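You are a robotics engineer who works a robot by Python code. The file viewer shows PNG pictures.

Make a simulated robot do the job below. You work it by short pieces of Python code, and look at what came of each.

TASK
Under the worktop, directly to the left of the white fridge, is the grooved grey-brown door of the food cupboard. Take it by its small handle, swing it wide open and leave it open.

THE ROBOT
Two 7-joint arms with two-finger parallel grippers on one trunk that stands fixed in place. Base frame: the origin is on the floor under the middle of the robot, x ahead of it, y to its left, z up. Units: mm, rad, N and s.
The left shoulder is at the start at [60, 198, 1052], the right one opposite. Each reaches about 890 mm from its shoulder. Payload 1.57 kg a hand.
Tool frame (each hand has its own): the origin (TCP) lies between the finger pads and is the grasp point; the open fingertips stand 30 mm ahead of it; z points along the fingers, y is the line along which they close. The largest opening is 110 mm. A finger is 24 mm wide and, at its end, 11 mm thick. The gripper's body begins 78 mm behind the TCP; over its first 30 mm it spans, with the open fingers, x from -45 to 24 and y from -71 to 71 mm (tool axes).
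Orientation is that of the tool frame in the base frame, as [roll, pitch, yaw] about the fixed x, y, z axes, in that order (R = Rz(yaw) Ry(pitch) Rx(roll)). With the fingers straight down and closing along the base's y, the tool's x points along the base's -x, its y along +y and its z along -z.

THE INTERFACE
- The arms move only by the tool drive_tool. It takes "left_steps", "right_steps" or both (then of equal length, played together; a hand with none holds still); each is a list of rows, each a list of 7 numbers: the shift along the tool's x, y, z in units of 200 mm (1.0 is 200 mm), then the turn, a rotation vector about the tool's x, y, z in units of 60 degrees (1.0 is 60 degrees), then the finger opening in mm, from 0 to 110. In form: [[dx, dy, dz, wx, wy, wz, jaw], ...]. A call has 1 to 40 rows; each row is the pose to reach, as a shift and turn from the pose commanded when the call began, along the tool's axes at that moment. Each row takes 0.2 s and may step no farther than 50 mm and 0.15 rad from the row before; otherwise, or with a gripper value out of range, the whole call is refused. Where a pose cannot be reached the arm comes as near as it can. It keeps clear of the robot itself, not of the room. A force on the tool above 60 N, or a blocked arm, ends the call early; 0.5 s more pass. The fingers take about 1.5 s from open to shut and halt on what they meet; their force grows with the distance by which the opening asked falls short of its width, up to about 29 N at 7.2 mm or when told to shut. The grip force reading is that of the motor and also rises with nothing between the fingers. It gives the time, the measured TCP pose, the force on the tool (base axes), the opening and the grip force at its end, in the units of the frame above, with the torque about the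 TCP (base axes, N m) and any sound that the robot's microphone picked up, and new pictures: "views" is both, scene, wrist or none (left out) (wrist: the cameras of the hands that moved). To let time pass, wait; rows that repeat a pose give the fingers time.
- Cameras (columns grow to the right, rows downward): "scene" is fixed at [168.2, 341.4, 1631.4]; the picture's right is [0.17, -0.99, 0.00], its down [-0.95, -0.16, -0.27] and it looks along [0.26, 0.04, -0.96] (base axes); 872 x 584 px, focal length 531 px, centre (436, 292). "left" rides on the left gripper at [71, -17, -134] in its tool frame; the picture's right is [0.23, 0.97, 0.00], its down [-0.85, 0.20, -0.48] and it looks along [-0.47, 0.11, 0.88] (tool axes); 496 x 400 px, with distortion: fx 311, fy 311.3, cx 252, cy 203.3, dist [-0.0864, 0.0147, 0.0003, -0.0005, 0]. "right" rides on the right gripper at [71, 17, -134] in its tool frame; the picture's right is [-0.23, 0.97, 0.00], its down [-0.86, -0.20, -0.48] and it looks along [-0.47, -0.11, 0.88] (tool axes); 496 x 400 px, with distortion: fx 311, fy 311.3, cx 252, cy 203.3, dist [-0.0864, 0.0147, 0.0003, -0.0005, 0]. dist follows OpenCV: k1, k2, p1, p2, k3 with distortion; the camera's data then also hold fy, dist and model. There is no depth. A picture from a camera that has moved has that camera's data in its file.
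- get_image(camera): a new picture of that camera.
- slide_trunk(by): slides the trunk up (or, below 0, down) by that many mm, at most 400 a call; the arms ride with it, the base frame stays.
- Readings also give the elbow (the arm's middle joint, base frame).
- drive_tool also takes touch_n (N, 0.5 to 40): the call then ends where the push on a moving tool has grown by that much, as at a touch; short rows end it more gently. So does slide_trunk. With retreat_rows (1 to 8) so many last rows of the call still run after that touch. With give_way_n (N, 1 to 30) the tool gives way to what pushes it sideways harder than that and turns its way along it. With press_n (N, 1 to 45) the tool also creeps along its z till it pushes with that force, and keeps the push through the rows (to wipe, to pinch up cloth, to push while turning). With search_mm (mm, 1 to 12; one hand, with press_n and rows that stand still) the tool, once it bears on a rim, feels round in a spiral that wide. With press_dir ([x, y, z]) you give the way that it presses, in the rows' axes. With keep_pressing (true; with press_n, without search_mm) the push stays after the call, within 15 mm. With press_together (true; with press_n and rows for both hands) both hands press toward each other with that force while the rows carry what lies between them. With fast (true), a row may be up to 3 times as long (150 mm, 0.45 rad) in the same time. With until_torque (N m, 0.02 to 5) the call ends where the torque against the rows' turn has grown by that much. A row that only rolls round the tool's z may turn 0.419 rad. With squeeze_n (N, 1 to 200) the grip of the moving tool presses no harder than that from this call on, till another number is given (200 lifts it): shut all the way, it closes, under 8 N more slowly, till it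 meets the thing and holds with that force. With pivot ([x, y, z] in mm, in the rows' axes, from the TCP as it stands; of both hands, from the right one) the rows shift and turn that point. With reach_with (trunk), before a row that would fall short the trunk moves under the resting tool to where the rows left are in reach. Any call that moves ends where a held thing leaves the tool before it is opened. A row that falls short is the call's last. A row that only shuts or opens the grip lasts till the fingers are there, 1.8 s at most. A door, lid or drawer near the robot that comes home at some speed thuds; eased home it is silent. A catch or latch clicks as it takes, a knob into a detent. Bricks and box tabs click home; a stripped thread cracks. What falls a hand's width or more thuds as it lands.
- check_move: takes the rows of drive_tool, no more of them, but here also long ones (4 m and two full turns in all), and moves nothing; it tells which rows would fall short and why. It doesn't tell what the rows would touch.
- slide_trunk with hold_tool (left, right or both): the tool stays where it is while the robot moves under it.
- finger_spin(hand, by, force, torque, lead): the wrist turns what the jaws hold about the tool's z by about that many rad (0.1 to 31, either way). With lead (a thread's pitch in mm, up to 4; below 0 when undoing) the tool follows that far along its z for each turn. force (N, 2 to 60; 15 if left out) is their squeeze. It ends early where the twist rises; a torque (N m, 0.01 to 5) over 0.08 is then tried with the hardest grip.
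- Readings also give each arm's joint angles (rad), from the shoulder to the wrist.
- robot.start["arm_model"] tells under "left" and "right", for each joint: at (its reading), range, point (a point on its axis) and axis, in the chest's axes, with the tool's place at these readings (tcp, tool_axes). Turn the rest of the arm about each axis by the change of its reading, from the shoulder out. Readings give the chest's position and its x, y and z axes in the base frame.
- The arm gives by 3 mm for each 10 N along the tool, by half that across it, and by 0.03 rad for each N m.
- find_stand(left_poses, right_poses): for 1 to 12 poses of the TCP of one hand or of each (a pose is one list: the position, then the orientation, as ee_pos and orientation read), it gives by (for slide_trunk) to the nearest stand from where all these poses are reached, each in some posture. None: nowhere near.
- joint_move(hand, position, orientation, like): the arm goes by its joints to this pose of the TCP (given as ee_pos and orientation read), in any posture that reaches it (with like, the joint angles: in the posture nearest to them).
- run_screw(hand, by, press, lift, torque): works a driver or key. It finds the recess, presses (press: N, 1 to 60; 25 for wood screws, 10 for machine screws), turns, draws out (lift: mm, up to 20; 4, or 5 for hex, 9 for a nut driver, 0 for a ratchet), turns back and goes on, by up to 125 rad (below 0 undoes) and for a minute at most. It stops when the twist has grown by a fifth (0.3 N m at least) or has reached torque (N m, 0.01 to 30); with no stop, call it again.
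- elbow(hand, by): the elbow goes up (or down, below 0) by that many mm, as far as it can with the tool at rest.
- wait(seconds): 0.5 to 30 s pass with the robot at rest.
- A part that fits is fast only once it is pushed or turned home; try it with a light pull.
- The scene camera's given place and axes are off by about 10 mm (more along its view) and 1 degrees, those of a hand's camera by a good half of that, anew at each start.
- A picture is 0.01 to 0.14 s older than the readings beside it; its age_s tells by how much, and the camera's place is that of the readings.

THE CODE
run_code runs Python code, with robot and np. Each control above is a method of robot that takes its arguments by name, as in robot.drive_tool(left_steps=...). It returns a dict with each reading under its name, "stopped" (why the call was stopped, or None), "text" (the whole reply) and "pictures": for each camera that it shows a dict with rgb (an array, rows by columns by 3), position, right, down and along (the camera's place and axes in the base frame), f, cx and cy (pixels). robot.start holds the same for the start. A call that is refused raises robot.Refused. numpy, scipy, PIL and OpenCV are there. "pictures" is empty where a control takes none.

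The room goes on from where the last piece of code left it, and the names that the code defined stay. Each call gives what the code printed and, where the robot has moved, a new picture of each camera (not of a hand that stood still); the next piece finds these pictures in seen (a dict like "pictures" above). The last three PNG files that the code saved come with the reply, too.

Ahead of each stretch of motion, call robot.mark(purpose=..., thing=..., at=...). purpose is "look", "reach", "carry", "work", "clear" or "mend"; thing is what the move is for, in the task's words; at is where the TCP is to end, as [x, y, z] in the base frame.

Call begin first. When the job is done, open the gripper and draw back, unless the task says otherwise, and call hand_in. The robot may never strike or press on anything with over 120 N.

Request:
begin()

```text
The code runs in /workdir/runs/start0.
time: 0.0
left_ee_pos: [346.8, 463.0, 957.9]
left_orientation: [-3.141, -0.003, 3.142]
left_contact_force: [0.3, -0.6, -0.1]
left_ft_torque: [0.0, 0.0, -0.03]
left_grip_width: 110.0
left_finger_force: 0.1
left_joint angles: [0.456, -0.054, -0.14, 1.967, -0.342, 1.051, -0.452]
left_elbow: [77.3, 316.9, 1339.2]
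right_ee_pos: [459.2, 68.6, 991.1]
right_orientation: [-3.141, -0.001, 3.141]
right_contact_force: [-0.3, -1.0, -0.1]
right_ft_torque: [0.04, 0.03, -0.01]
right_grip_width: 110.2
right_finger_force: 0.1
right_joint angles: [-0.719, 0.604, -0.07, 1.546, -0.251, 1.22, 0.773]
right_elbow: [214.4, -151.0, 1318.5]
trunk travel left (down, up): [-500.0, 90.0]
chest position: [0.5, 2.2, 1053.0]
chest axes: [[1.0, -0.0002, -0.0012], [0.0002, 1.0, -0.0012], [0.0012, 0.0012, 1.0]]
at 0 s; pictures: scene, right, left
```

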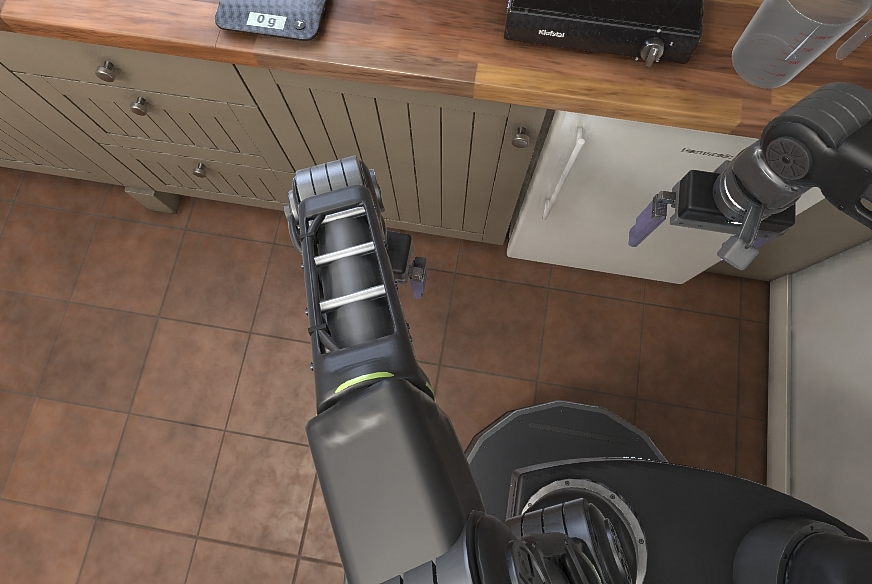

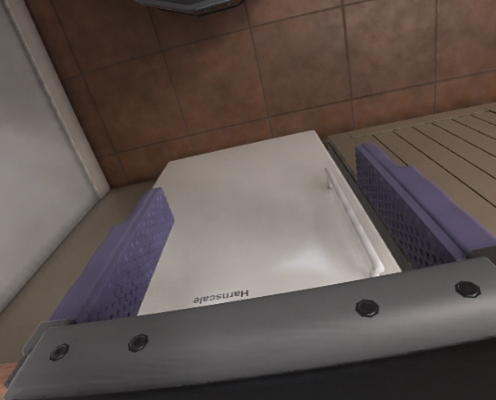

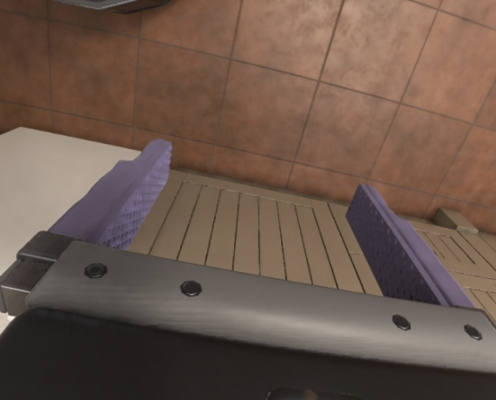

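```python
from PIL import Image
import json
print(robot.start.keys())
P=robot.start['pictures']
for k,v in P.items():
    print(k,{a:b for a,b in v.items() if a!='rgb'})
print(robot.start['arm_model'])
im=Image.fromarray(P['scene']['rgb'])
im.crop((400,40,660,300)).resize((1040,1040),Image.LANCZOS).save('a.png')
im.crop((180,20,560,300)).resize((1330,980),Image.LANCZOS).save('b.png')
im.resize((1744,1168),Image.LANCZOS).save('c.png')
```

```text
dict_keys(['stopped', 'text', 'time', 'left_ee_pos', 'left_orientation', 'left_contact_force', 'left_ft_torque', 'left_grip_width', 'left_finger_force', 'left_joint angles', 'left_elbow', 'right_ee_pos', 'right_orientation', 'right_contact_force', 'right_ft_torque', 'right_grip_width', 'right_finger_force', 'right_joint angles', 'right_elbow', 'trunk travel left (down, up)', 'chest position', 'chest axes', 'pictures', 'arm_model'])
scene {'position': array([ 168.2,  341.4, 1631.4]), 'right': array([ 0.1682, -0.9857,  0.    ]), 'down': array([-0.9502, -0.1622, -0.266 ]), 'along': array([ 0.2622,  0.0447, -0.964 ]), 'f': 531.1, 'cx': 436.0, 'cy': 292.0, 'age_s': 0.028}
right {'position': array([ 387.2,   84.1, 1124.4]), 'right': array([ 2.299e-01,  9.732e-01, -3.000e-04]), 'down': array([ 0.8549, -0.2018,  0.4778]), 'along': array([ 0.465 , -0.11  , -0.8784]), 'f': 311.0, 'cx': 252.0, 'cy': 203.3, 'fy': 311.3, 'dist': array([-0.0864,  0.0147,  0.0003, -0.0005,  0.    ]), 'model': 'radial', 'age_s': 0.027}
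left {'position': array([ 277. ,  446. , 1091.9]), 'right': array([-0.2278,  0.9737, -0.0024]), 'down': array([0.8551, 0.2012, 0.4778]), 'along': array([ 0.4657,  0.1067, -0.8785]), 'f': 311.0, 'cx': 252.0, 'cy': 203.3, 'fy': 311.3, 'dist': array([-0.0864,  0.0147,  0.0003, -0.0005,  0.    ]), 'model': 'radial', 'age_s': 0.053}
{'left': {'at': [0.45588, -0.05341, -0.13963, 1.96751, -0.34191, 1.05051, -0.45134], 'range': [[-2.25147, 2.25147], [-1.46608, 2.05949], [-2.56563, 2.56563], [0.03491, 2.56563], [-2.86234, 2.86234], [-1.41372, 1.41372], [-3.00197, 3.00197]], 'point': [[58.9, 142.4, -150.1], [58.7, 197.2, 0.5], [54.2, 226.6, 88.0], [73.4, 315.1, 287.0], [167.1, 374.0, 263.4], [345.1, 460.3, 150.5], [345.2, 460.4, 80.5]], 'axis': [[-0.0012, 0.3418, 0.9398], [-0.4398, 0.8438, -0.3074], [0.0491, -0.3192, -0.9464], [-0.5604, 0.7756, -0.2906], [-0.7815, -0.379, 0.4955], [-0.436, 0.8999, 0.0007], [-0.0013, -0.0014, 1.0]], 'slides': [False, False, False, False, False, False, False], 'tcp': [345.5, 460.6, -92.5], 'tool_axes': [[-1.0, 0.0002, -0.0013], [0.0002, 1.0, 0.0014], [0.0013, 0.0014, -1.0]]}, 'right': {'at': [-0.71977, 0.60406, -0.06912, 1.54619, -0.25133, 1.22086, 0.77266], 'range': [[-2.25147, 2.25147], [-1.46608, 2.05949], [-2.56563, 2.56563], [0.03491, 2.56563], [-2.86234, 2.86234], [-1.41372, 1.41372], [-3.00197, 3.00197]], 'point': [[58.9, -144.5, -150.4], [58.7, -199.7, 0.1], [98.1, -193.4, 83.4], [213.9, -155.0, 264.8], [300.9, -82.8, 261.2], [454.3, 66.6, 183.6], [454.5, 66.7, 113.6]], 'axis': [[0.0012, 0.344, -0.939], [-0.6595, 0.7061, 0.2579], [0.426, 0.0683, 0.9022], [-0.6151, 0.7531, 0.2334], [0.6737, 0.6558, -0.3406], [-0.6976, 0.7165, -0.0005], [0.0021, 0.0014, -1.0]], 'slides': [False, False, False, False, False, False, False], 'tcp': [454.8, 66.9, -59.4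], 'tool_axes': [[-1.0, 0.0005, -0.0021], [0.0005, 1.0, 0.0014], [0.0021, 0.0014, -1.0]]}}
at 0 s; pictures: a.png, b.png, c.png
```

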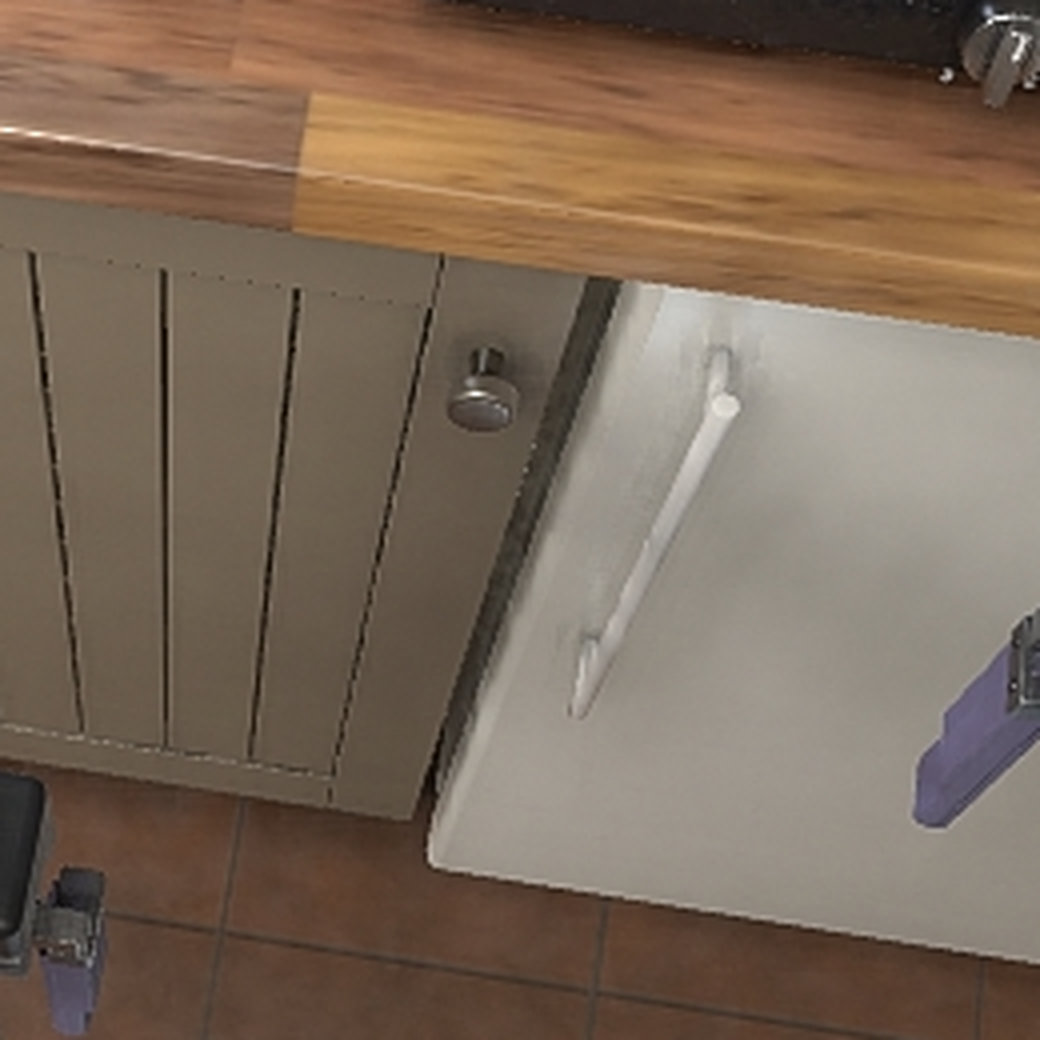

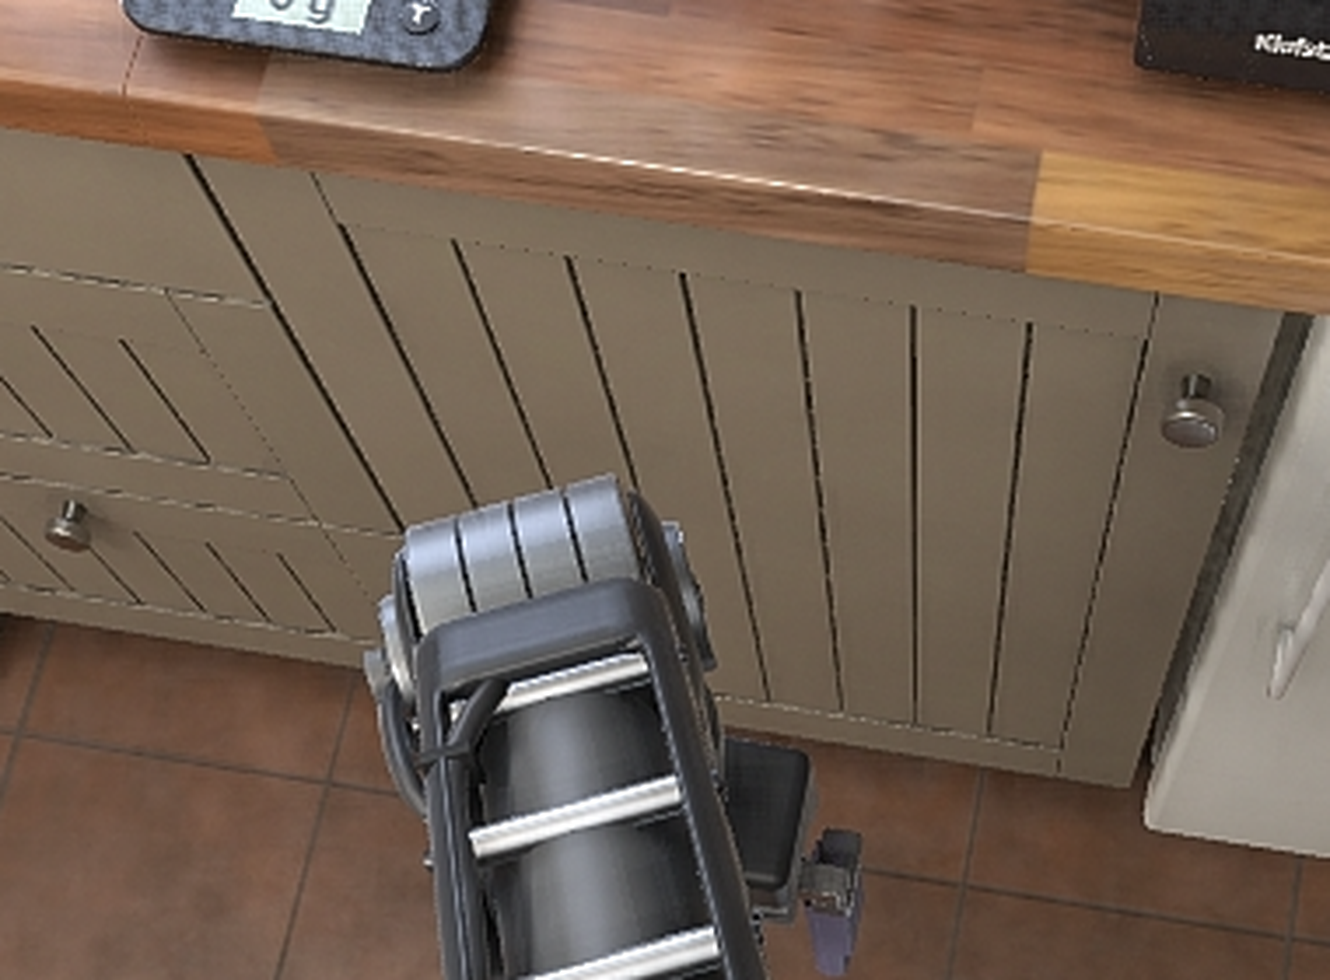

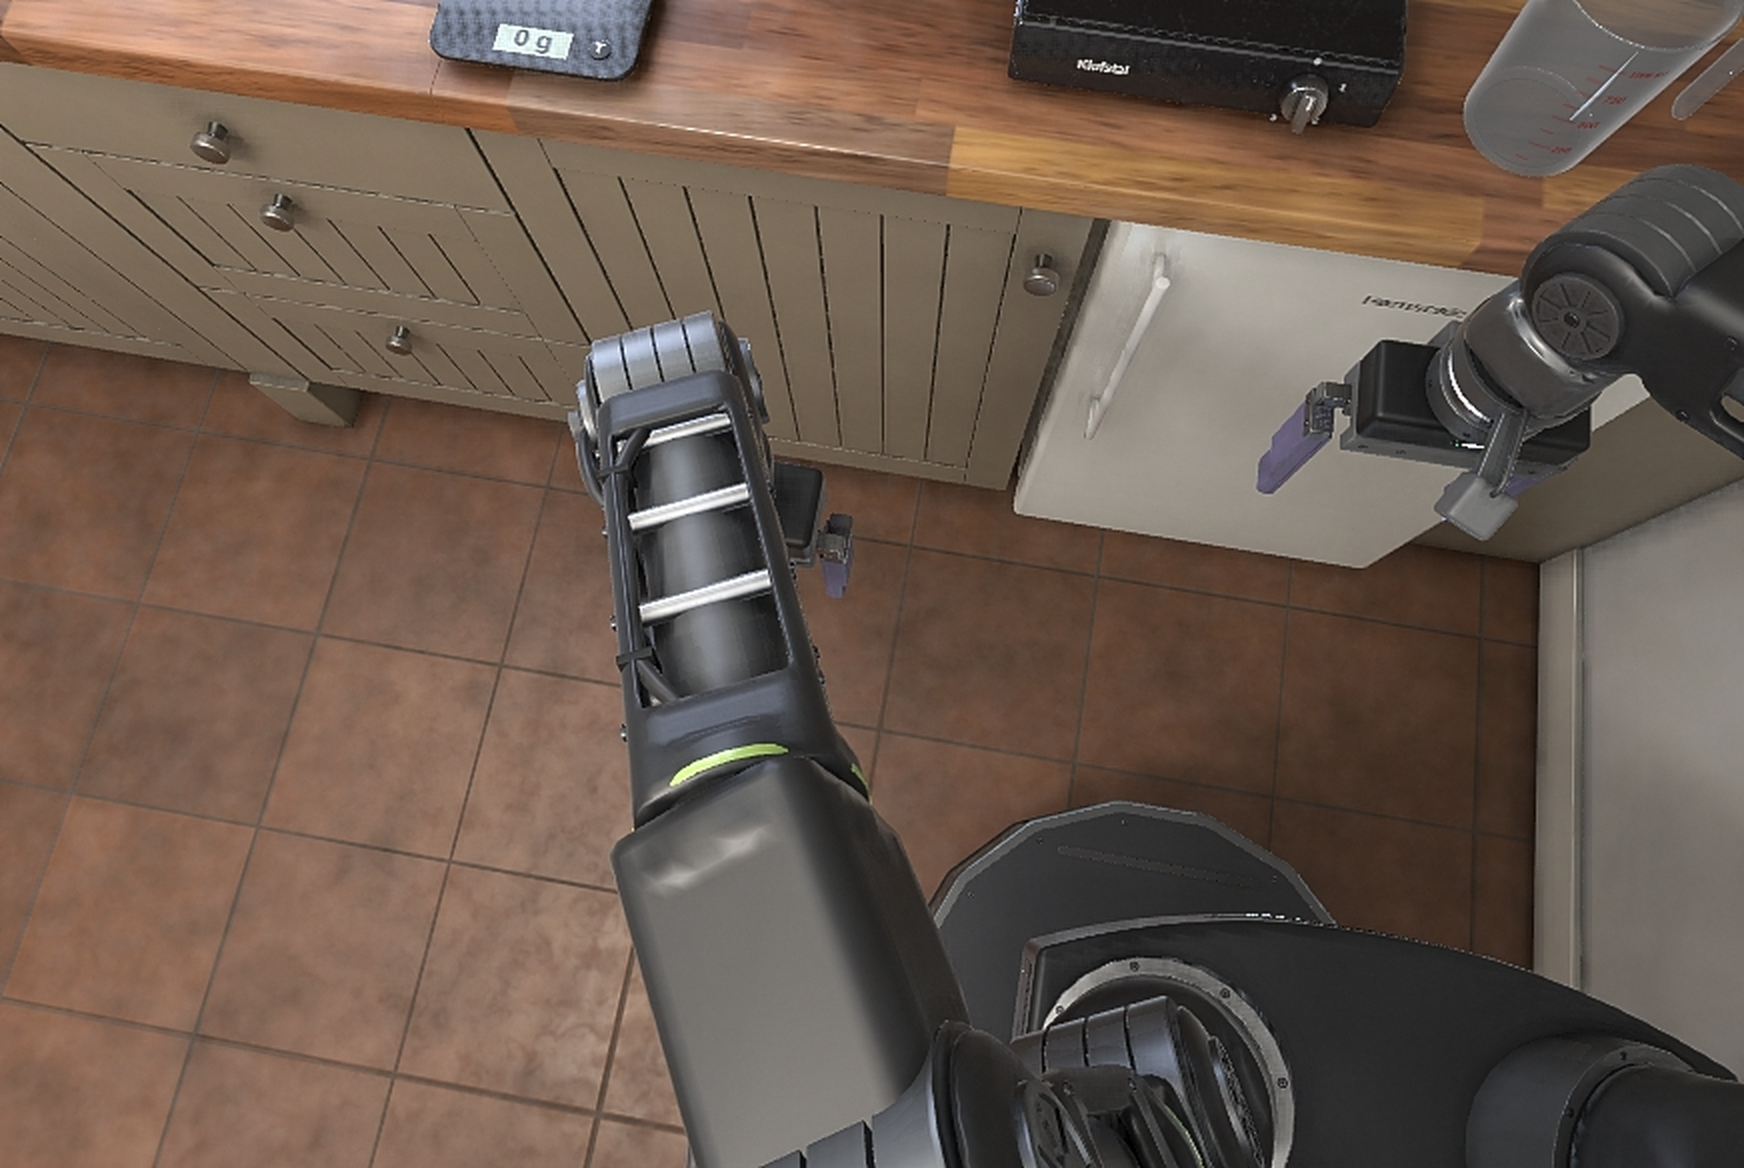

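```python
import cv2
def ray(c,u,v):
    if 'dist' in c:
        K=np.array([[c['f'],0,c['cx']],[0,c['fy'],c['cy']],[0,0,1]])
        x,y=cv2.undistortPoints(np.array([[[u,v]]],float),K,np.array(c['dist']))[0,0]
    else:
        x,y=(u-c['cx'])/c['f'],(v-c['cy'])/c['f']
    d=x*np.array(c['right'])+y*np.array(c['down'])+np.array(c['along'])
    return np.array(c['position']),d/np.linalg.norm(d)
def hit(c,u,v,ax,val):
    o,d=ray(c,u,v); return o+d*(val-o[ax])/d[ax]
def tri(*rs):
    A=np.zeros((3,3));b=np.zeros(3)
    for o,d in rs:
        M=np.eye(3)-np.outer(d,d);A+=M;b+=M@o
    p=np.linalg.solve(A,b)
    return p,[np.linalg.norm(np.cross(p-o,d)) for o,d in rs]
def proj(c,p):
    q=np.array(p)-c['position']; x,y,z=q@c['right'],q@c['down'],q@c['along']
    x/=z;y/=z
    if 'dist' in c:
        k1,k2,p1,p2,k3=c['dist'];r2=x*x+y*y;s=1+k1*r2+k2*r2*r2
        return np.array([c['cx']+c['f']*x*s,c['cy']+c['fy']*y*s])
    return np.array([c['cx']+c['f']*x,c['cy']+c['f']*y])
Image.fromarray(P['right']['rgb']).crop((130,80,496,320)).resize((1464,960),Image.LANCZOS).save('a.png')
Image.fromarray(P['left']['rgb']).crop((0,100,496,330)).resize((1488,690),Image.LANCZOS).save('b.png')
```

```text
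at 0 s; pictures: a.png, b.png
```

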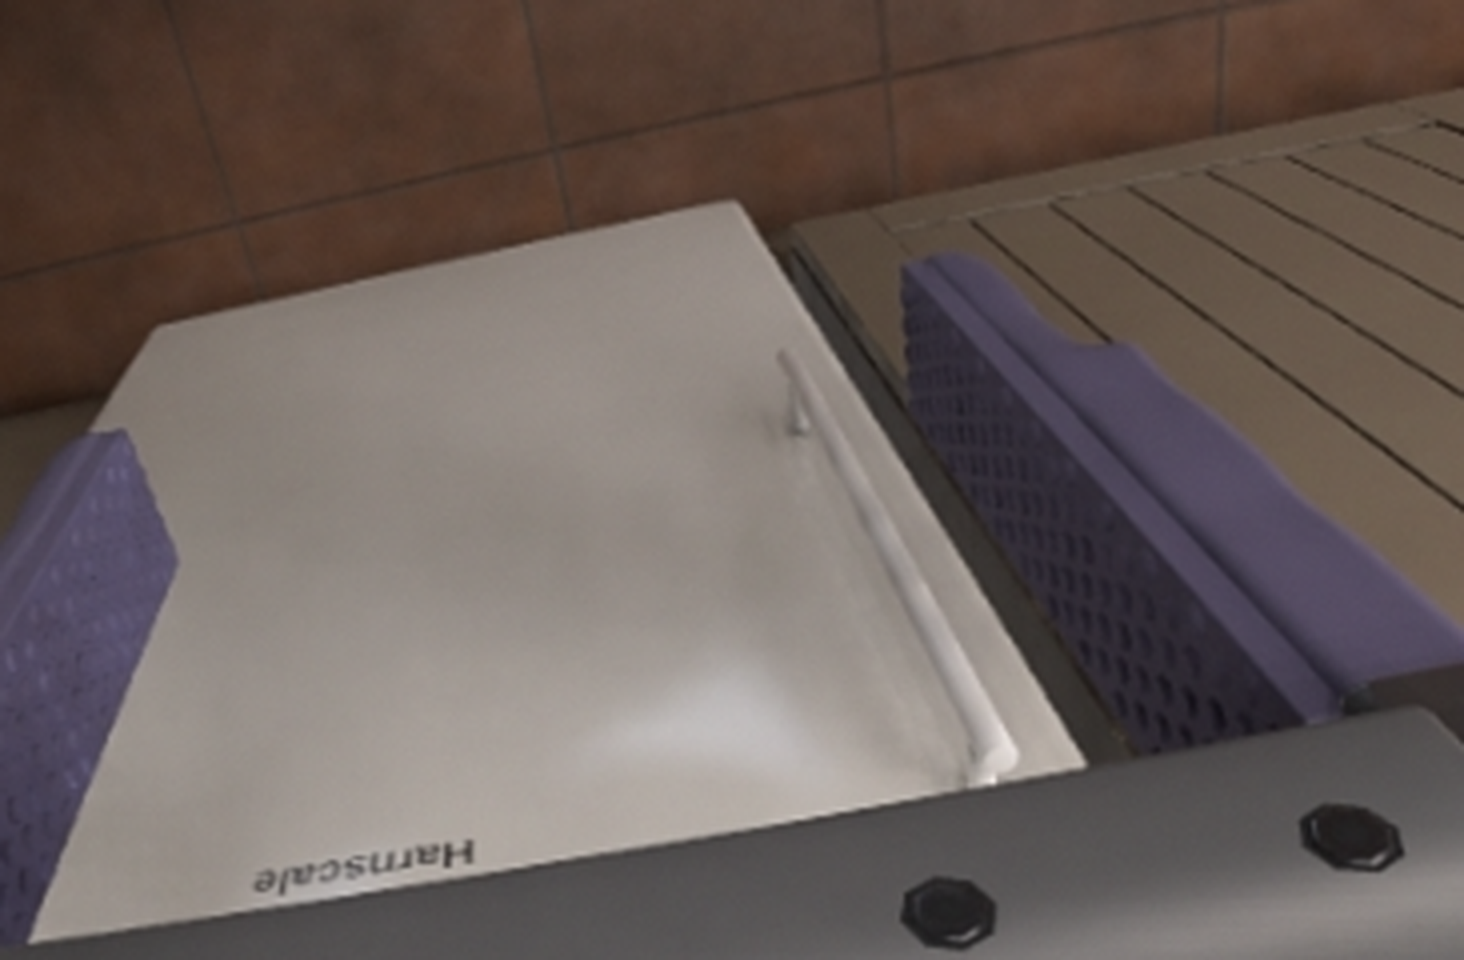

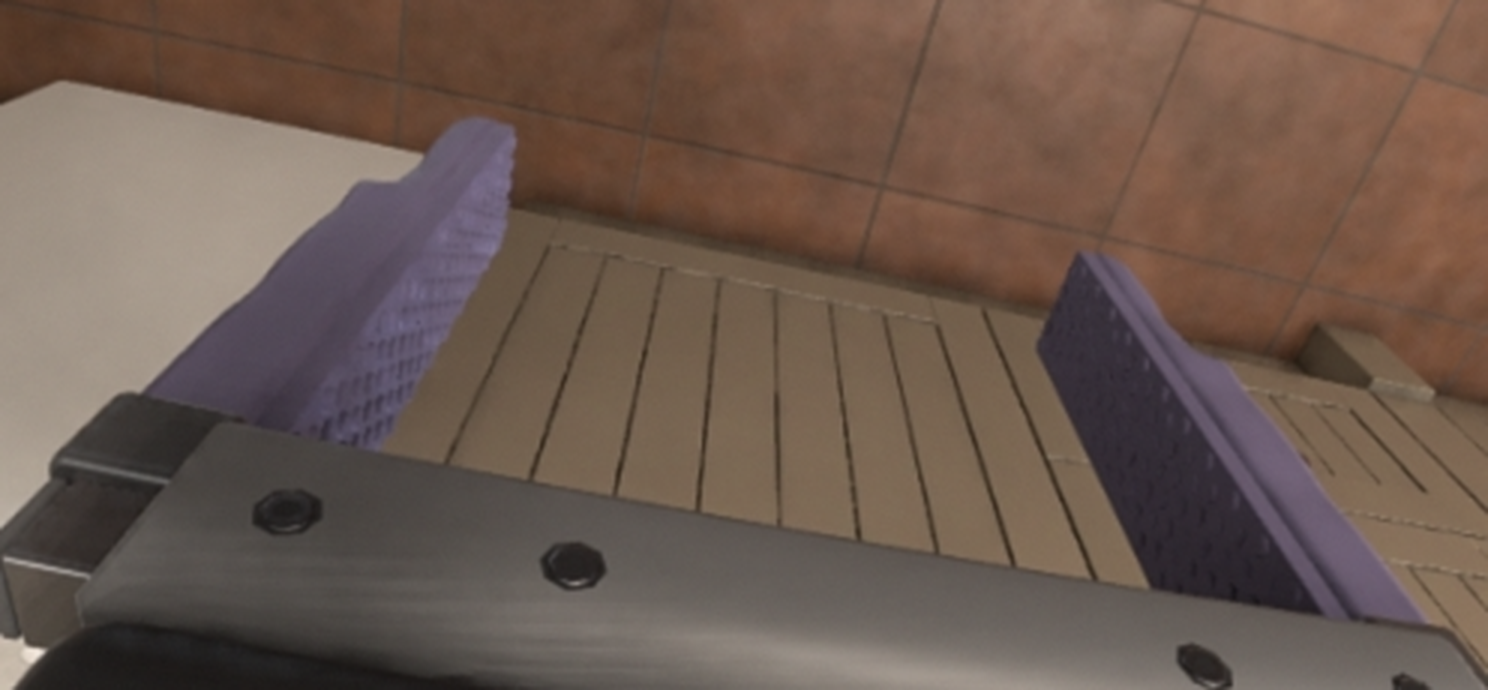

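```python
S,Rc,Lc=P['scene'],P['right'],P['left']
r=lambda u,v:ray(Rc,130+u/4-.5,80+v/4-.5)
l=lambda u,v:ray(Lc,u/3-.5,100+v/3-.5)
s=lambda u,v:ray(S,u/2-.5,v/2-.5)
sa=lambda u,v:ray(S,400+u/4-.5,40+v/4-.5)
sb=lambda u,v:ray(S,180+u/3.5-.5,20+v/3.5-.5)
np.set_printoptions(precision=1,suppress=True)
print('fridge BL',tri(sa(430,863),r(737,200)))
print('fridge BR',tri(s(1366,567),r(158,326),l(62,81)))
print('door BR',tri(sa(411,820),r(793,226)))
print('panel BR',tri(sa(333,775),r(890,229),l(550,246)), tri(r(890,229),l(550,246)))
print('panel BL',tri(r(1437,123),l(937,322)))
print('handle top',tri(sa(726,405),r(1000,757)))
print('handle bot',tri(sa(577,713),r(783,353)))
print('foot',tri(s(350,426),l(1320,323)), tri(s(305,390),l(1372,386)))
print('H', tri(s(1365,300),r(470,853)))
for nm,rr in [('s',s(912,547)),('r',r(886,76)),('l',l(645,133)),('s2',s(1097,575)),('r2',r(555,150)),('l2',l(400,78))]:
    o,d=rr;print(nm,o-d*o[2]/d[2])
```

```text
fridge BL (array([702.5, 219.2, 150.1]), [np.float64(14.259494298038211), np.float64(14.25949429803822)])
fridge BR (array([ 745.3, -335.8,    3. ]), [np.float64(29.351624487921246), np.float64(19.488244018406178), np.float64(10.060168547554703)])
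door BR (array([703.6, 244.5, 232.2]), [np.float64(11.883641690139738), np.float64(11.883641690139873)])
panel BR (array([730.6, 316.1, 205.1]), [np.float64(22.293081528353135), np.float64(11.37670177945538), np.float64(11.569844977471668)]) (array([724.8, 322.5, 194.1]), [np.float64(1.613839210124013), np.float64(1.6138392101240393)])
panel BL (array([728.3, 755.4, 187.1]), [np.float64(4.077176047530778), np.float64(4.077176047530611)])
handle top (array([689.8, 182.2, 818.4]), [np.float64(7.440103784047319), np.float64(7.440103784047528)])
handle bot (array([678. , 180.6, 505.5]), [np.float64(10.486574313103015), np.float64(10.486574313102901)])
foot (array([ 680.1, 1261.7,   97.2]), [np.float64(21.117502287262504), np.float64(21.117502287262575)]) (array([ 695.7, 1284. ,  200. ]), [np.float64(14.40331910850327), np.float64(14.403319108503464)])
H (array([746.6, -13.5, 755.8]), [np.float64(6.81673769891979), np.float64(6.816737698919711)])
s [685.  365.9   0. ]
r [652.7 380.9   0. ]
l [647.6 389.9   0. ]
s2 [688.4  67.1   0. ]
r2 [652.1  81.4   0. ]
l2 [645.2  91.6   0. ]
at 0 s; pictures: none, as the robot has not moved
```

```python
from scipy.optimize import least_squares
from scipy.spatial.transform import Rotation as Rot
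def adj(c,p):
    c=dict(c); Rm=Rot.from_rotvec(p[3:6]).as_matrix()
    B=np.array([c['right'],c['down'],c['along']]).T
    c['position']=np.array(c['position'])+B@p[:3]
    B=B@Rm
    c['right'],c['down'],c['along']=B.T
    return c
ur=lambda u,v:('r',130+u/4-.5,80+v/4-.5)
ul=lambda u,v:('l',u/3-.5,100+v/3-.5)
us=lambda u,v:('s',u/2-.5,v/2-.5)
usa=lambda u,v:('s',400+u/4-.5,40+v/4-.5)
usb=lambda u,v:('s',180+u/3.5-.5,20+v/3.5-.5)
tiles={(0,0):[us(912,547),ur(886,76),ul(645,133)],
(0,-1):[us(1097,575),ur(555,150),ul(400,78)],
(0,-2):[us(1288,606),ur(238,222),ul(156,30)],
(0,-3):[us(1481,636)],
(0,1):[ur(1222,9),ul(884,184)],
(0,2):[us(546,488),ul(1103,237)],
(0,3):[us(370,460),ul(1306,284)],
(0,4):[us(198,432)],(0,5):[us(26,404)],
(-1,0):[us(880,730)],(-1,-1):[us(1075,764)],(-1,-2):[us(1274,798)],(-1,-3):[us(1476,832)],
(-1,2):[us(500,665),ul(1200,12)],(-1,3):[us(318,633),ul(1418,72)],(-1,4):[us(137,603)],
(-2,2):[us(450,861)],(-2,3):[us(258,826)],(-2,4):[us(72,792)],
(-3,1):[us(598,1112)],(-3,2):[us(394,1073)],(-3,3):[us(193,1034)]}
pts={'fBL':[usa(430,863),ur(737,200)],'fBR':[us(1366,567),ur(158,326),ul(62,81)],
'dBR':[usa(411,820),ur(793,226)],'pBR':[usa(333,775),ur(890,229),ul(550,246)],'pBL':[ur(1437,123),ul(937,322)],
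'htop':[usa(726,405),ur(1000,757)],'hbot':[usa(577,713),ur(783,353)],'H':[us(1367,300),ur(468,853)],
'g1':[usa(252,762),ur(972,222),ul(605,257)],'g2':[usa(166,748),ur(1052,203),ul(666,268)],'g3':[usa(82,735),ur(1128,188),ul(720,280)]}
cams={'s':S,'r':Rc,'l':Lc}
names=list(pts)
x0=np.r_[np.zeros(18),650,385,0,300,np.concatenate([tri(*[ray(cams[k],u,v) for k,u,v in pts[n]])[0] for n in names])]
def res(x):
    C={k:adj(cams[k],x[6*i:6*i+6]) for i,k in enumerate('srl')}
    out=[]
    ox,oy,a,t=x[18:22]
    for (i,j),obs in tiles.items():
        p=np.array([ox+t*(i*np.cos(a)-j*np.sin(a)),oy+t*(i*np.sin(a)+j*np.cos(a)),0])
        for k,u,v in obs: out+=list((proj(C[k],p)-[u,v])/0.6)
    for n,nm in enumerate(names):
        for k,u,v in pts[nm]: out+=list((proj(C[k],x[22+3*n:25+3*n])-[u,v])/0.8)
    out+=list(x[0:3]/[7,7,12])+list(x[3:6]/0.012)
    for i in (6,12): out+=list(x[i:i+3]/4)+list(x[i+3:i+6]/0.007)
    return np.array(out)
sol=least_squares(res,x0,loss='soft_l1',x_scale='jac')
x=sol.x
np.set_printoptions(precision=4,suppress=True)
print(x[:18].reshape(3,6),x[18:22],np.abs(sol.fun).max(),np.sqrt((sol.fun**2).mean()))
np.set_printoptions(precision=1,suppress=True)
for n,nm in enumerate(names):print(nm,x[22+3*n:25+3*n])
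S2=adj(S,x[:6]);L2=adj(Lc,x[12:18]); xb=x.copy()
xd=x[22+3*2]
for nm,o in [('knob root',usa(487,357)),('door R top',usa(588,280)),('door L top',usb(188,155)),('door L mid',usb(403,528)),('dBR',usa(411,820))]:
    print(nm,hit(S2,o[1],o[2],0,xd))
print('door BL',hit(L2,*ul(985,308)[1:],0,xd))
```

```text
[[ 0.6266 -5.1681  1.2862 -0.0188 -0.0119  0.0043]
 [ 2.6788 -3.357  -0.0136 -0.0058  0.002  -0.0065]
 [-3.7122  0.7465 -2.2579 -0.0053 -0.0048  0.0026]] [656.352  383.3501  -0.0024 299.7045] 2.2008223319284546 0.7216599640373224
fBL [720.6 230.2  54.1]
fBR [ 723.4 -311.5   43.7]
dBR [714.9 256.2 163.1]
pBR [716.3 318.2 221.8]
pBL [719.7 738.7 214.8]
htop [678.5 188.1 818.9]
hbot [681.1 187.8 473. ]
H [709.8   4.3 787.4]
g1 [716.8 376.5 227.9]
g2 [718.4 439.2 221.4]
g3 [720.  498.4 218.9]
knob root [714.9 287.9 771.2]
door R top [714.9 254.9 839.2]
door L top [714.9 799.4 843.7]
door L mid [714.9 799.2 451.2]
dBR [714.9 255.8 159.4]
door BL [714.9 803.5 164. ]
at 0 s; pictures: none, as the robot has not moved
```

```python
im=Image.fromarray(S['rgb']); 
a=im.crop((500,118,540,158)).resize((800,800),Image.BICUBIC); b=im.crop((85,50,125,90)).resize((800,800),Image.BICUBIC)
w=Image.new('RGB',(1600,800));w.paste(a,(0,0));w.paste(b,(800,0));w.save('a.png')
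for u,v in [(482,412),(482,400),(446,405),(519,405)]:
    o=usa(u,v); print(hit(S2,o[1],o[2],2,770))
for u,v in [(1000,178),(600,137)]:
    o=us(u,v); print('worktop edge',hit(S2,o[1],o[2],2,900),hit(S2,o[1],o[2],2,880))
for u,v in [(1120,802),(1030,820),(935,905)]:
    o=us(u,v); print('base',hit(S2,o[1],o[2],2,250),hit(S2,o[1],o[2],2,100))
for u,v in [(1538,565),(1535,950)]:
    o=us(u,v); print('wall',hit(S2,o[1],o[2],2,0))
for u,v in [(250,375),(305,392),(350,426)]:
    o=us(u,v); print('leg',hit(S2,o[1],o[2],2,0),hit(S2,o[1],o[2],2,160))
```

```text
[687.8 286.5 770. ]
[693.8 287.2 770. ]
[688.7 302.9 770. ]
[693.9 270.5 770. ]
worktop edge [698.8 338.7 900. ] [713.2 338.6 880. ]
worktop edge [685.4 659.3 900. ] [699.4 668.  880. ]
base [289.7  60.2 250. ] [302.3  29.7 100. ]
base [248.5 170.  250. ] [256.6 151.4 100. ]
base [126.2 272.9 250. ] [121.  265.4 100. ]
wall [ 786.2 -599.6    0. ]
wall [ 201.4 -604.2    0. ]
leg [ 769.5 1527.4    0. ] [ 711.1 1411.1  160. ]
leg [ 754.7 1426.1    0. ] [ 697.7 1319.7  160. ]
leg [ 707.9 1333.6    0. ] [ 655.5 1236.3  160. ]
at 0 s; pictures: a.png
```

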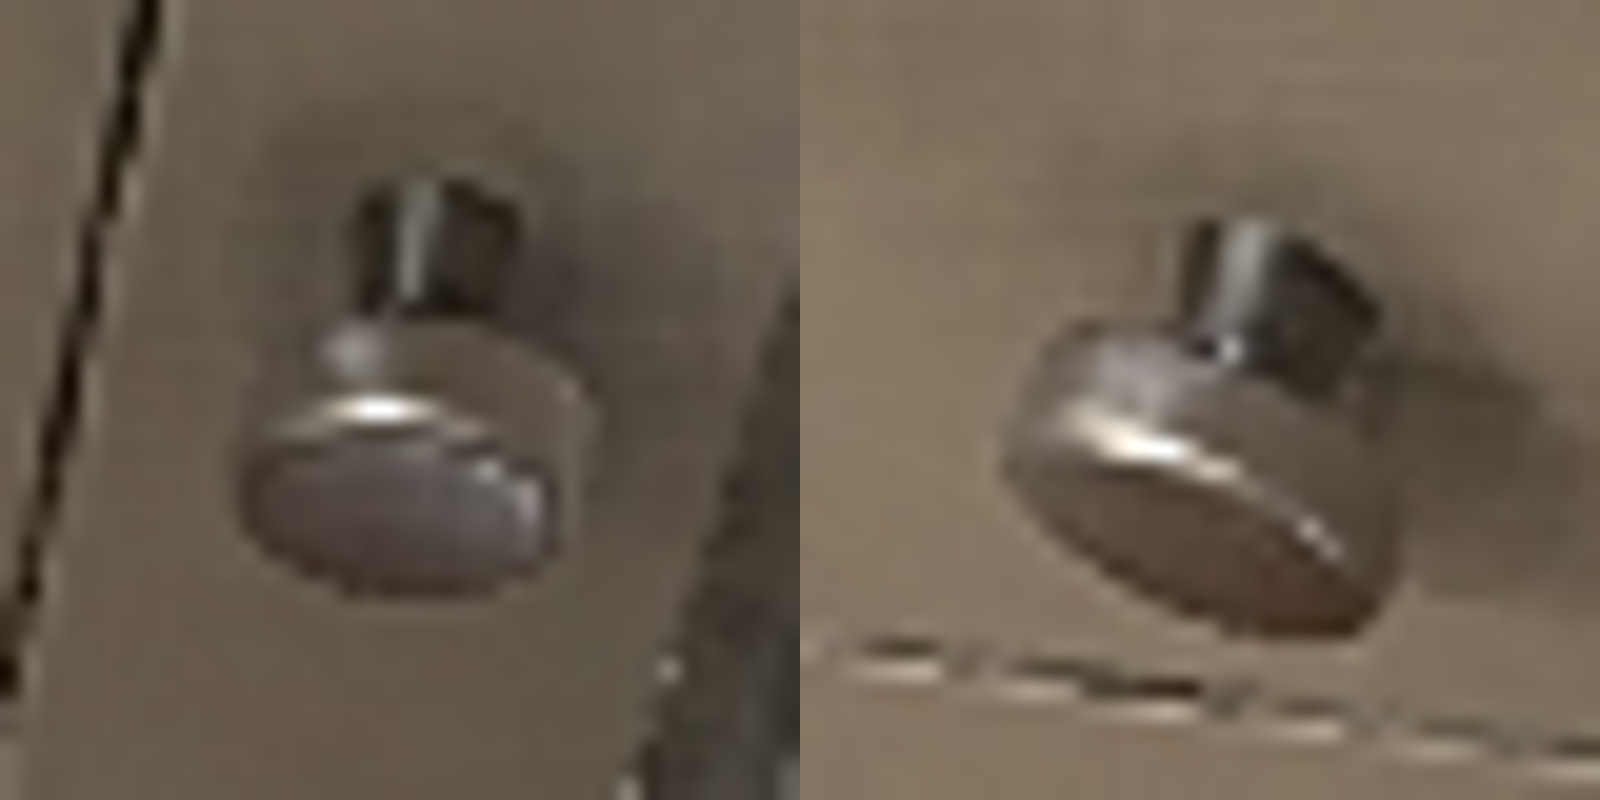

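```python
AM=robot.start['arm_model']['left']
q0=np.array(AM['at']);lim=np.array(AM['range']);PT=np.array(AM['point']);AX=np.array(AM['axis']);AX/=np.linalg.norm(AX,axis=1)[:,None]
T0=np.array(AM['tcp']);R0=np.array(AM['tool_axes']).T
def fk(q,cz=1053.):
    Rm=np.eye(3);t=np.zeros(3);js=[]
    for i in range(7):
        js.append(Rm@PT[i]+t)
        Ri=Rot.from_rotvec(AX[i]*(q[i]-q0[i])).as_matrix()
        t=t+Rm@(PT[i]-Ri@PT[i]);Rm=Rm@Ri
    c=np.array([0.5,2.2,cz])
    return Rm@T0+t+c,Rm@R0,np.array(js)+c
def ik(p,Rm,qs,cz=1053.,w=0.3):
    def f(q):
        a,b,_=fk(q,cz)
        return np.r_[a-p,300*Rot.from_matrix(b.T@Rm).as_rotvec(),w*(q-qs)]
    s=least_squares(f,np.clip(qs,lim[:,0]+.051,lim[:,1]-.051),bounds=(lim[:,0]+.05,lim[:,1]-.05))
    return s.x,np.linalg.norm(s.fun[:6])
def Rh(psi,cam='left',pitch=0):
    z=np.array([np.cos(psi)*np.cos(pitch),np.sin(psi)*np.cos(pitch),-np.sin(pitch)])
    xx=np.array([-np.sin(psi),np.cos(psi),0])*(1 if cam=='left' else -1)
    return np.array([xx,np.cross(z,xx),z]).T
H=np.array([716,800,770.]);K0=np.array([692,287,770.])
def knob(th): return H+Rot.from_euler('z',-th).apply(K0-H)
for q4 in (0.035,0.3,0.5,0.8):
    q=q0.copy();q[3]=q4;j=fk(q)[2];print(q4,np.linalg.norm(j[5]-j[1]))
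D=np.radians
def pose(p,Rm): return [*map(float,p),*map(float,Rot.from_matrix(Rm).as_euler('xyz'))]
for th in (0,20,40,60,70,80,85,90):
    for psi in (20,0,-10,-20,-30,-40):
        Rm=Rh(D(psi));p=knob(D(th))-10*Rm[:,2]
        out=[]
        for cz in (1053,900,800):
            out.append(round(np.linalg.norm(p-243*Rm[:,2]-[59,199,cz])))
        print(th,psi,p,out,end=' | ')
    print()
```

```text
0.035 644.2381877084795
0.3 646.6401456923855
0.5 640.9545483652811
0.8 620.4751518875516
0 20 [682.6 283.6 770. ] [486, 416, 396] | 0 0 [682. 287. 770.] [482, 411, 391] | 0 -10 [682.2 288.7 770. ] [495, 426, 407] | 0 -20 [682.6 290.4 770. ] [517, 451, 433] | 0 -30 [683.3 292.  770. ] [545, 484, 467] | 0 -40 [684.3 293.4 770. ] [579, 522, 507] | 
20 20 [508.6 322.7 770. ] [362, 260, 227] | 20 0 [508.  326.1 770. ] [372, 275, 244] | 20 -10 [508.1 327.9 770. ] [392, 300, 272] | 20 -20 [508.6 329.6 770. ] [418, 334, 309] | 20 -30 [509.3 331.1 770. ] [449, 373, 350] | 20 -40 [510.3 332.6 770. ] [484, 414, 394] | 
40 20 [358.5 419.  770. ] [322, 202, 157] | 40 0 [357.9 422.4 770. ] [365, 264, 232] | 40 -10 [358.  424.2 770. ] [394, 303, 276] | 40 -20 [358.5 425.9 770. ] [426, 344, 319] | 40 -30 [359.2 427.4 770. ] [459, 384, 363] | 40 -40 [360.2 428.9 770. ] [492, 423, 404] | 
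60 20 [250.3 560.9 770. ] [399, 310, 283] | 60 0 [249.7 564.3 770. ] [465, 391, 370] | 60 -10 [249.9 566.  770. ] [500, 432, 413] | 60 -20 [250.3 567.7 770. ] [534, 472, 454] | 60 -30 [251.1 569.3 770. ] [568, 509, 493] | 60 -40 [252.1 570.7 770. ] [599, 544, 529] | 
70 20 [216.3 643.7 770. ] [465, 391, 370] | 70 0 [215.7 647.1 770. ] [537, 474, 457] | 70 -10 [215.9 648.8 770. ] [574, 516, 500] | 70 -20 [216.3 650.5 770. ] [609, 555, 540] | 70 -30 [217.1 652.1 770. ] [643, 591, 578] | 70 -40 [218.1 653.5 770. ] [674, 625, 612] | 
80 20 [197.2 731.1 770. ] [538, 476, 459] | 80 0 [196.6 734.6 770. ] [615, 561, 547] | 80 -10 [196.8 736.3 770. ] [653, 603, 589] | 80 -20 [197.2 738.  770. ] [689, 642, 629] | 80 -30 [198.  739.6 770. ] [724, 678, 667] | 80 -40 [199. 741. 770.] [755, 712, 700] | 
85 20 [193.5 775.8 770. ] [577, 519, 503] | 85 0 [192.9 779.2 770. ] [655, 605, 591] | 85 -10 [193.  780.9 770. ] [693, 646, 634] | 85 -20 [193.5 782.6 770. ] [730, 686, 674] | 85 -30 [194.2 784.2 770. ] [765, 722, 711] | 85 -40 [195.2 785.6 770. ] [796, 756, 745] | 
90 20 [193.6 820.6 770. ] [615, 562, 547] | 90 0 [193. 824. 770.] [695, 648, 635] | 90 -10 [193.2 825.7 770. ] [734, 690, 678] | 90 -20 [193.6 827.4 770. ] [771, 729, 718] | 90 -30 [194.3 829.  770. ] [807, 766, 756] | 90 -40 [195.3 830.4 770. ] [838, 800, 790] |
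at 0 s; pictures: none, as the robot has not moved
```

```python
np.set_printoptions(precision=2,suppress=True,linewidth=200)
rng=np.random.default_rng(0)
def sols(p,Rm,cz,n=25):
    out=[]
    for i in range(n):
        qs=rng.uniform(lim[:,0],lim[:,1])
        q,e=ik(p,Rm,qs,cz,w=0.05)
        if e<1: out.append(q)
    return out
def margin(q): return np.minimum(q-lim[:,0],lim[:,1]-q).min()
for cam in ('left','right'):
  for cz in (950,880,820):
    print(cam,cz)
    q=q0.copy()
    # approach
    Ra=Rot.from_matrix(R0);Rb=Rot.from_matrix(Rh(0,cam));rv=(Ra.inv()*Rb).as_rotvec()
    pa=fk(q0,cz)[0];pb=K0-[150,0,0]
    for t in np.linspace(0,1,15)[1:]:
        q,e=ik(pa+(pb-pa)*t,(Ra*Rot.from_rotvec(rv*t)).as_matrix(),q,cz)
    print(' pre',q,round(e,1),fk(q,cz)[2][3])
    for th in range(0,91,5):
        Rm=Rh(D(0 if th<80 else (th-80)*0.6),cam);p=knob(D(th))-14*Rm[:,2]
        q,e=ik(p,Rm,q,cz)
        if th%15==0 or e>1: print('  ',th,q,round(e,1),fk(q,cz)[2][3].round())
for u,v in [(0,583),(150,583),(300,583)]:
    print(hit(S2,u,v,2,0),hit(S2,u,v,2,770))
```

```text
left 950
 pre [-1.28 -1.42 -1.68  2.39 -2.81  0.46 -0.53] 105.3 [  7.27 498.67 887.91]
   0 [-1.75 -1.42 -1.74  1.93 -2.81  0.48 -0.46] 100.2 [150. 490. 889.]
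   5 [-1.6  -1.42 -1.71  2.09 -2.81  0.48 -0.48] 101.6 [105. 499. 887.]
   10 [-1.44 -1.42 -1.69  2.23 -2.81  0.45 -0.51] 101.3 [ 55. 503. 886.]
   15 [-1.26 -1.42 -1.68  2.34 -2.81  0.38 -0.54] 98.9 [  0. 497. 888.]
   20 [-1.07 -1.42 -1.69  2.42 -2.81  0.26 -0.59] 93.8 [-57. 482. 894.]
   25 [-0.87 -1.42 -1.7   2.47 -2.81  0.11 -0.65] 85.4 [-110.  455.  903.]
   30 [-0.84 -1.41 -2.05  2.49 -1.37 -0.47 -2.37] 0.0 [-121.  446.  896.]
   45 [-0.65 -1.01 -2.13  2.36 -1.95 -0.83 -1.59] 0.0 [-138.  426. 1026.]
   60 [-0.66 -0.92 -2.21  1.99 -2.15 -1.11 -1.21] 0.0 [-127.  427. 1049.]
   75 [-0.84 -1.03 -2.29  1.43 -2.25 -1.32 -0.87] 0.0 [-105.  457. 1005.]
   90 [-1.08 -1.42 -1.86  0.63 -2.77 -1.36 -0.4 ] 0.5 [-55. 481. 888.]
left 880
 pre [-1.31 -1.42 -1.55  2.48 -2.81  0.62 -0.46] 75.2 [ 16.75 500.98 821.98]
   0 [-1.75 -1.42 -1.63  2.01 -2.81  0.59 -0.46] 72.8 [150. 490. 823.]
   5 [-1.61 -1.42 -1.6   2.17 -2.81  0.61 -0.46] 73.4 [108. 500. 821.]
   10 [-1.45 -1.42 -1.58  2.31 -2.81  0.59 -0.47] 72.4 [ 60. 504. 820.]
   15 [-1.28 -1.42 -1.55  2.43 -2.81  0.54 -0.48] 69.8 [  6. 499. 822.]
   20 [-1.09 -1.42 -1.54  2.52 -2.81  0.43 -0.5 ] 65.4 [-50. 485. 828.]
   25 [-0.9  -1.42 -1.56  2.52 -2.81  0.21 -0.54] 61.1 [-101.  461.  836.]
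   30 [-0.72 -1.42 -1.59  2.52 -2.81  0.01 -0.59] 54.2 [-147.  429.  847.]
   35 [-0.68 -1.12 -1.86  2.52 -1.66 -0.54 -1.8 ] 22.6 [-138.  434.  928.]
   40 [-0.58 -0.88 -1.91  2.52 -1.74 -0.77 -1.63] 10.6 [-126.  417. 1002.]
   45 [-0.48 -0.79 -1.9   2.48 -1.85 -0.87 -1.48] 0.0 [-128.  397. 1029.]
   60 [-0.49 -0.76 -2.03  2.09 -2.1  -1.13 -1.11] 0.0 [-123.  398. 1035.]
   75 [-0.72 -0.89 -2.16  1.53 -2.24 -1.3  -0.78] 0.0 [-111.  438.  982.]
   90 [-1.03 -1.14 -2.18  0.82 -2.36 -1.36 -0.45] 0.0 [-64. 484. 894.]
left 820
 pre [-1.36 -1.42 -1.45  2.52 -2.81  0.73 -0.42] 47.6 [ 31.49 503.24 764.92]
   0 [-1.78 -1.42 -1.54  2.05 -2.81  0.67 -0.46] 48.9 [156. 489. 767.]
   5 [-1.64 -1.42 -1.51  2.21 -2.81  0.7  -0.45] 48.4 [116. 499. 764.]
   10 [-1.49 -1.42 -1.48  2.36 -2.81  0.7  -0.44] 46.3 [ 70. 504. 764.]
   15 [-1.32 -1.42 -1.45  2.48 -2.81  0.65 -0.43] 42.9 [ 17. 502. 765.]
   20 [-1.14 -1.42 -1.44  2.52 -2.81  0.49 -0.44] 42.1 [-34. 491. 770.]
   25 [-0.95 -1.42 -1.45  2.52 -2.81  0.26 -0.47] 47.1 [-88. 469. 777.]
   30 [-0.76 -1.42 -1.46  2.52 -2.81  0.05 -0.49] 47.8 [-137.  437.  788.]
   35 [-0.62 -0.66 -1.71  2.52 -1.54 -0.83 -1.54] 39.4 [-78. 414. 997.]
   40 [-0.46 -0.44 -1.75  2.52 -1.6  -1.09 -1.41] 26.0 [ -47.  381. 1049.]
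   45 [-0.3  -0.34 -1.73  2.52 -1.65 -1.22 -1.35] 5.6 [ -35.  360. 1069.]
   60 [-0.39 -0.5  -1.96  2.14 -1.94 -1.3  -1.06] 0.0 [ -75.  375. 1038.]
   75 [-0.67 -0.73 -2.14  1.58 -2.13 -1.36 -0.73] 0.0 [-94. 424. 969.]
   90 [-0.99 -1.   -2.19  0.9  -2.28 -1.36 -0.41] 0.0 [-65. 478. 877.]
right 950
 pre [ 1.04  0.86  0.46  2.36  2.45  1.36 -2.2 ] 0.0 [ 202.83  457.93 1043.93]
   0 [ 0.84  1.    0.54  1.93  2.6   1.1  -2.16] 0.0 [ 256.  430. 1017.]
   15 [ 1.07  0.83  0.45  2.32  2.41  1.32 -2.14] 0.0 [ 193.  460. 1051.]
   30 [ 1.45  0.7   0.36  2.49  1.99  1.36 -2.02] 0.0 [  99.  480. 1077.]
   45 [ 1.87  0.62  0.37  2.36  1.54  1.36 -1.72] 0.0 [  12.  467. 1100.]
   60 [ 2.18  0.71  0.55  1.99  1.24  1.36 -1.34] 0.0 [ -55.  455. 1084.]
   65 [ 2.2   0.77  0.58  1.83  1.18  1.36 -1.21] 5.4 [ -64.  458. 1069.]
   70 [ 2.2   0.84  0.62  1.65  1.12  1.36 -1.09] 10.0 [ -71.  463. 1050.]
   75 [ 2.2   0.94  0.69  1.45  1.03  1.36 -0.94] 10.4 [ -79.  468. 1021.]
   80 [ 2.2   1.1   0.84  1.19  0.85  1.36 -0.75] 6.2 [-87. 471. 978.]
   90 [ 2.06  1.43  1.32  0.62  0.32  1.36 -0.38] 0.0 [-55. 480. 885.]
right 880
 pre [ 0.78  0.53  0.31  2.48  2.63  1.36 -1.98] 0.0 [ 199.34  399.62 1071.48]
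   0 [ 0.63  0.72  0.36  2.03  2.75  1.09 -1.98] 0.0 [ 252.  388. 1034.]
   15 [ 0.81  0.51  0.28  2.44  2.57  1.32 -1.92] 0.0 [ 191.  402. 1074.]
   20 [ 0.94  0.47  0.27  2.52  2.43  1.36 -1.9 ] 4.7 [ 168.  411. 1079.]
   25 [ 1.16  0.47  0.31  2.52  2.21  1.36 -1.86] 20.5 [ 137.  430. 1073.]
   30 [ 1.38  0.44  0.34  2.52  2.    1.36 -1.8 ] 26.3 [ 102.  438. 1074.]
   35 [ 1.61  0.41  0.4   2.52  1.82  1.36 -1.72] 22.8 [  67.  435. 1082.]
   40 [ 1.85  0.37  0.49  2.52  1.68  1.36 -1.65] 10.8 [  37.  425. 1092.]
   45 [ 2.08  0.36  0.59  2.48  1.56  1.36 -1.56] 0.0 [  11.  416. 1098.]
   50 [ 2.2   0.4   0.65  2.37  1.44  1.36 -1.46] 3.6 [ -10.  416. 1092.]
   55 [ 2.2   0.44  0.62  2.23  1.39  1.36 -1.36] 16.7 [ -18.  422. 1082.]
   60 [ 2.2   0.49  0.6   2.09  1.34  1.36 -1.25] 26.1 [ -25.  429. 1072.]
   65 [ 2.2   0.55  0.6   1.93  1.29  1.36 -1.14] 31.5 [ -34.  437. 1057.]
   70 [ 2.2   0.63  0.62  1.76  1.23  1.36 -1.02] 32.9 [ -45.  446. 1038.]
   75 [ 2.2   0.73  0.67  1.55  1.15  1.36 -0.89] 30.1 [ -57.  456. 1010.]
   80 [ 2.2   0.88  0.77  1.31  1.02  1.36 -0.73] 22.9 [-70. 466. 971.]
   85 [ 2.2   1.02  0.9   1.09  0.88  1.36 -0.59] 3.7 [-80. 472. 932.]
   90 [ 2.11  1.14  0.96  0.83  0.78  1.36 -0.46] 0.0 [-64. 484. 894.]
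right 820
 pre [-0.37  0.4  -0.8   2.52  2.76  1.36 -1.53] 7.3 [ 202.31  265.79 1087.54]
   0 [ 0.82  0.62  0.63  2.08  2.81  0.95 -2.09] 1.5 [213. 404. 995.]
   15 [ 1.05  0.32  0.61  2.5   2.63  1.15 -1.9 ] 0.0 [ 138.  388. 1054.]
   20 [-0.01  0.29 -0.65  2.52  2.49  1.36 -1.55] 22.0 [ 176.  317. 1083.]
   25 [ 0.45  0.22 -0.37  2.52  2.24  1.36 -1.54] 38.5 [ 143.  352. 1077.]
   30 [ 0.99  0.17 -0.02  2.52  2.    1.36 -1.51] 44.1 [ 106.  370. 1075.]
   35 [ 1.66  0.15  0.48  2.52  1.8   1.36 -1.46] 39.6 [  68.  375. 1076.]
   40 [ 2.2   0.16  0.87  2.52  1.67  1.36 -1.42] 26.6 [  38.  373. 1077.]
   45 [ 2.2   0.19  0.8   2.5   1.64  1.36 -1.42] 28.9 [  31.  378. 1073.]
   50 [ 2.2   0.22  0.73  2.38  1.55  1.36 -1.33] 40.6 [  22.  385. 1066.]
   55 [ 2.2   0.26  0.68  2.26  1.48  1.36 -1.24] 49.4 [  14.  392. 1059.]
   60 [ 2.2   0.31  0.64  2.12  1.43  1.36 -1.14] 54.7 [   4.  401. 1049.]
   65 [ 2.2   0.38  0.63  1.97  1.37  1.36 -1.04] 56.4 [  -7.  412. 1036.]
   70 [ 2.2   0.47  0.64  1.79  1.31  1.36 -0.94] 54.5 [ -21.  426. 1017.]
   75 [ 2.2   0.58  0.67  1.6   1.24  1.36 -0.82] 48.8 [-36. 441. 991.]
   80 [ 2.2   0.73  0.75  1.35  1.11  1.36 -0.67] 38.7 [-54. 456. 952.]
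   85 [ 2.2   0.87  0.85  1.14  1.    1.36 -0.54] 17.1 [-67. 466. 916.]
   90 [ 2.15  1.    0.95  0.9   0.86  1.36 -0.41] 0.0 [-65. 478. 877.]
[-450.45 1498.25    0.  ] [-155.95  952.41  770.  ]
[-378.27 1080.69    0.  ] [-117.84  731.91  770.  ]
[-306.56  665.83    0.  ] [-79.97 512.85 770.  ]
at 0 s; pictures: none, as the robot has not moved
```

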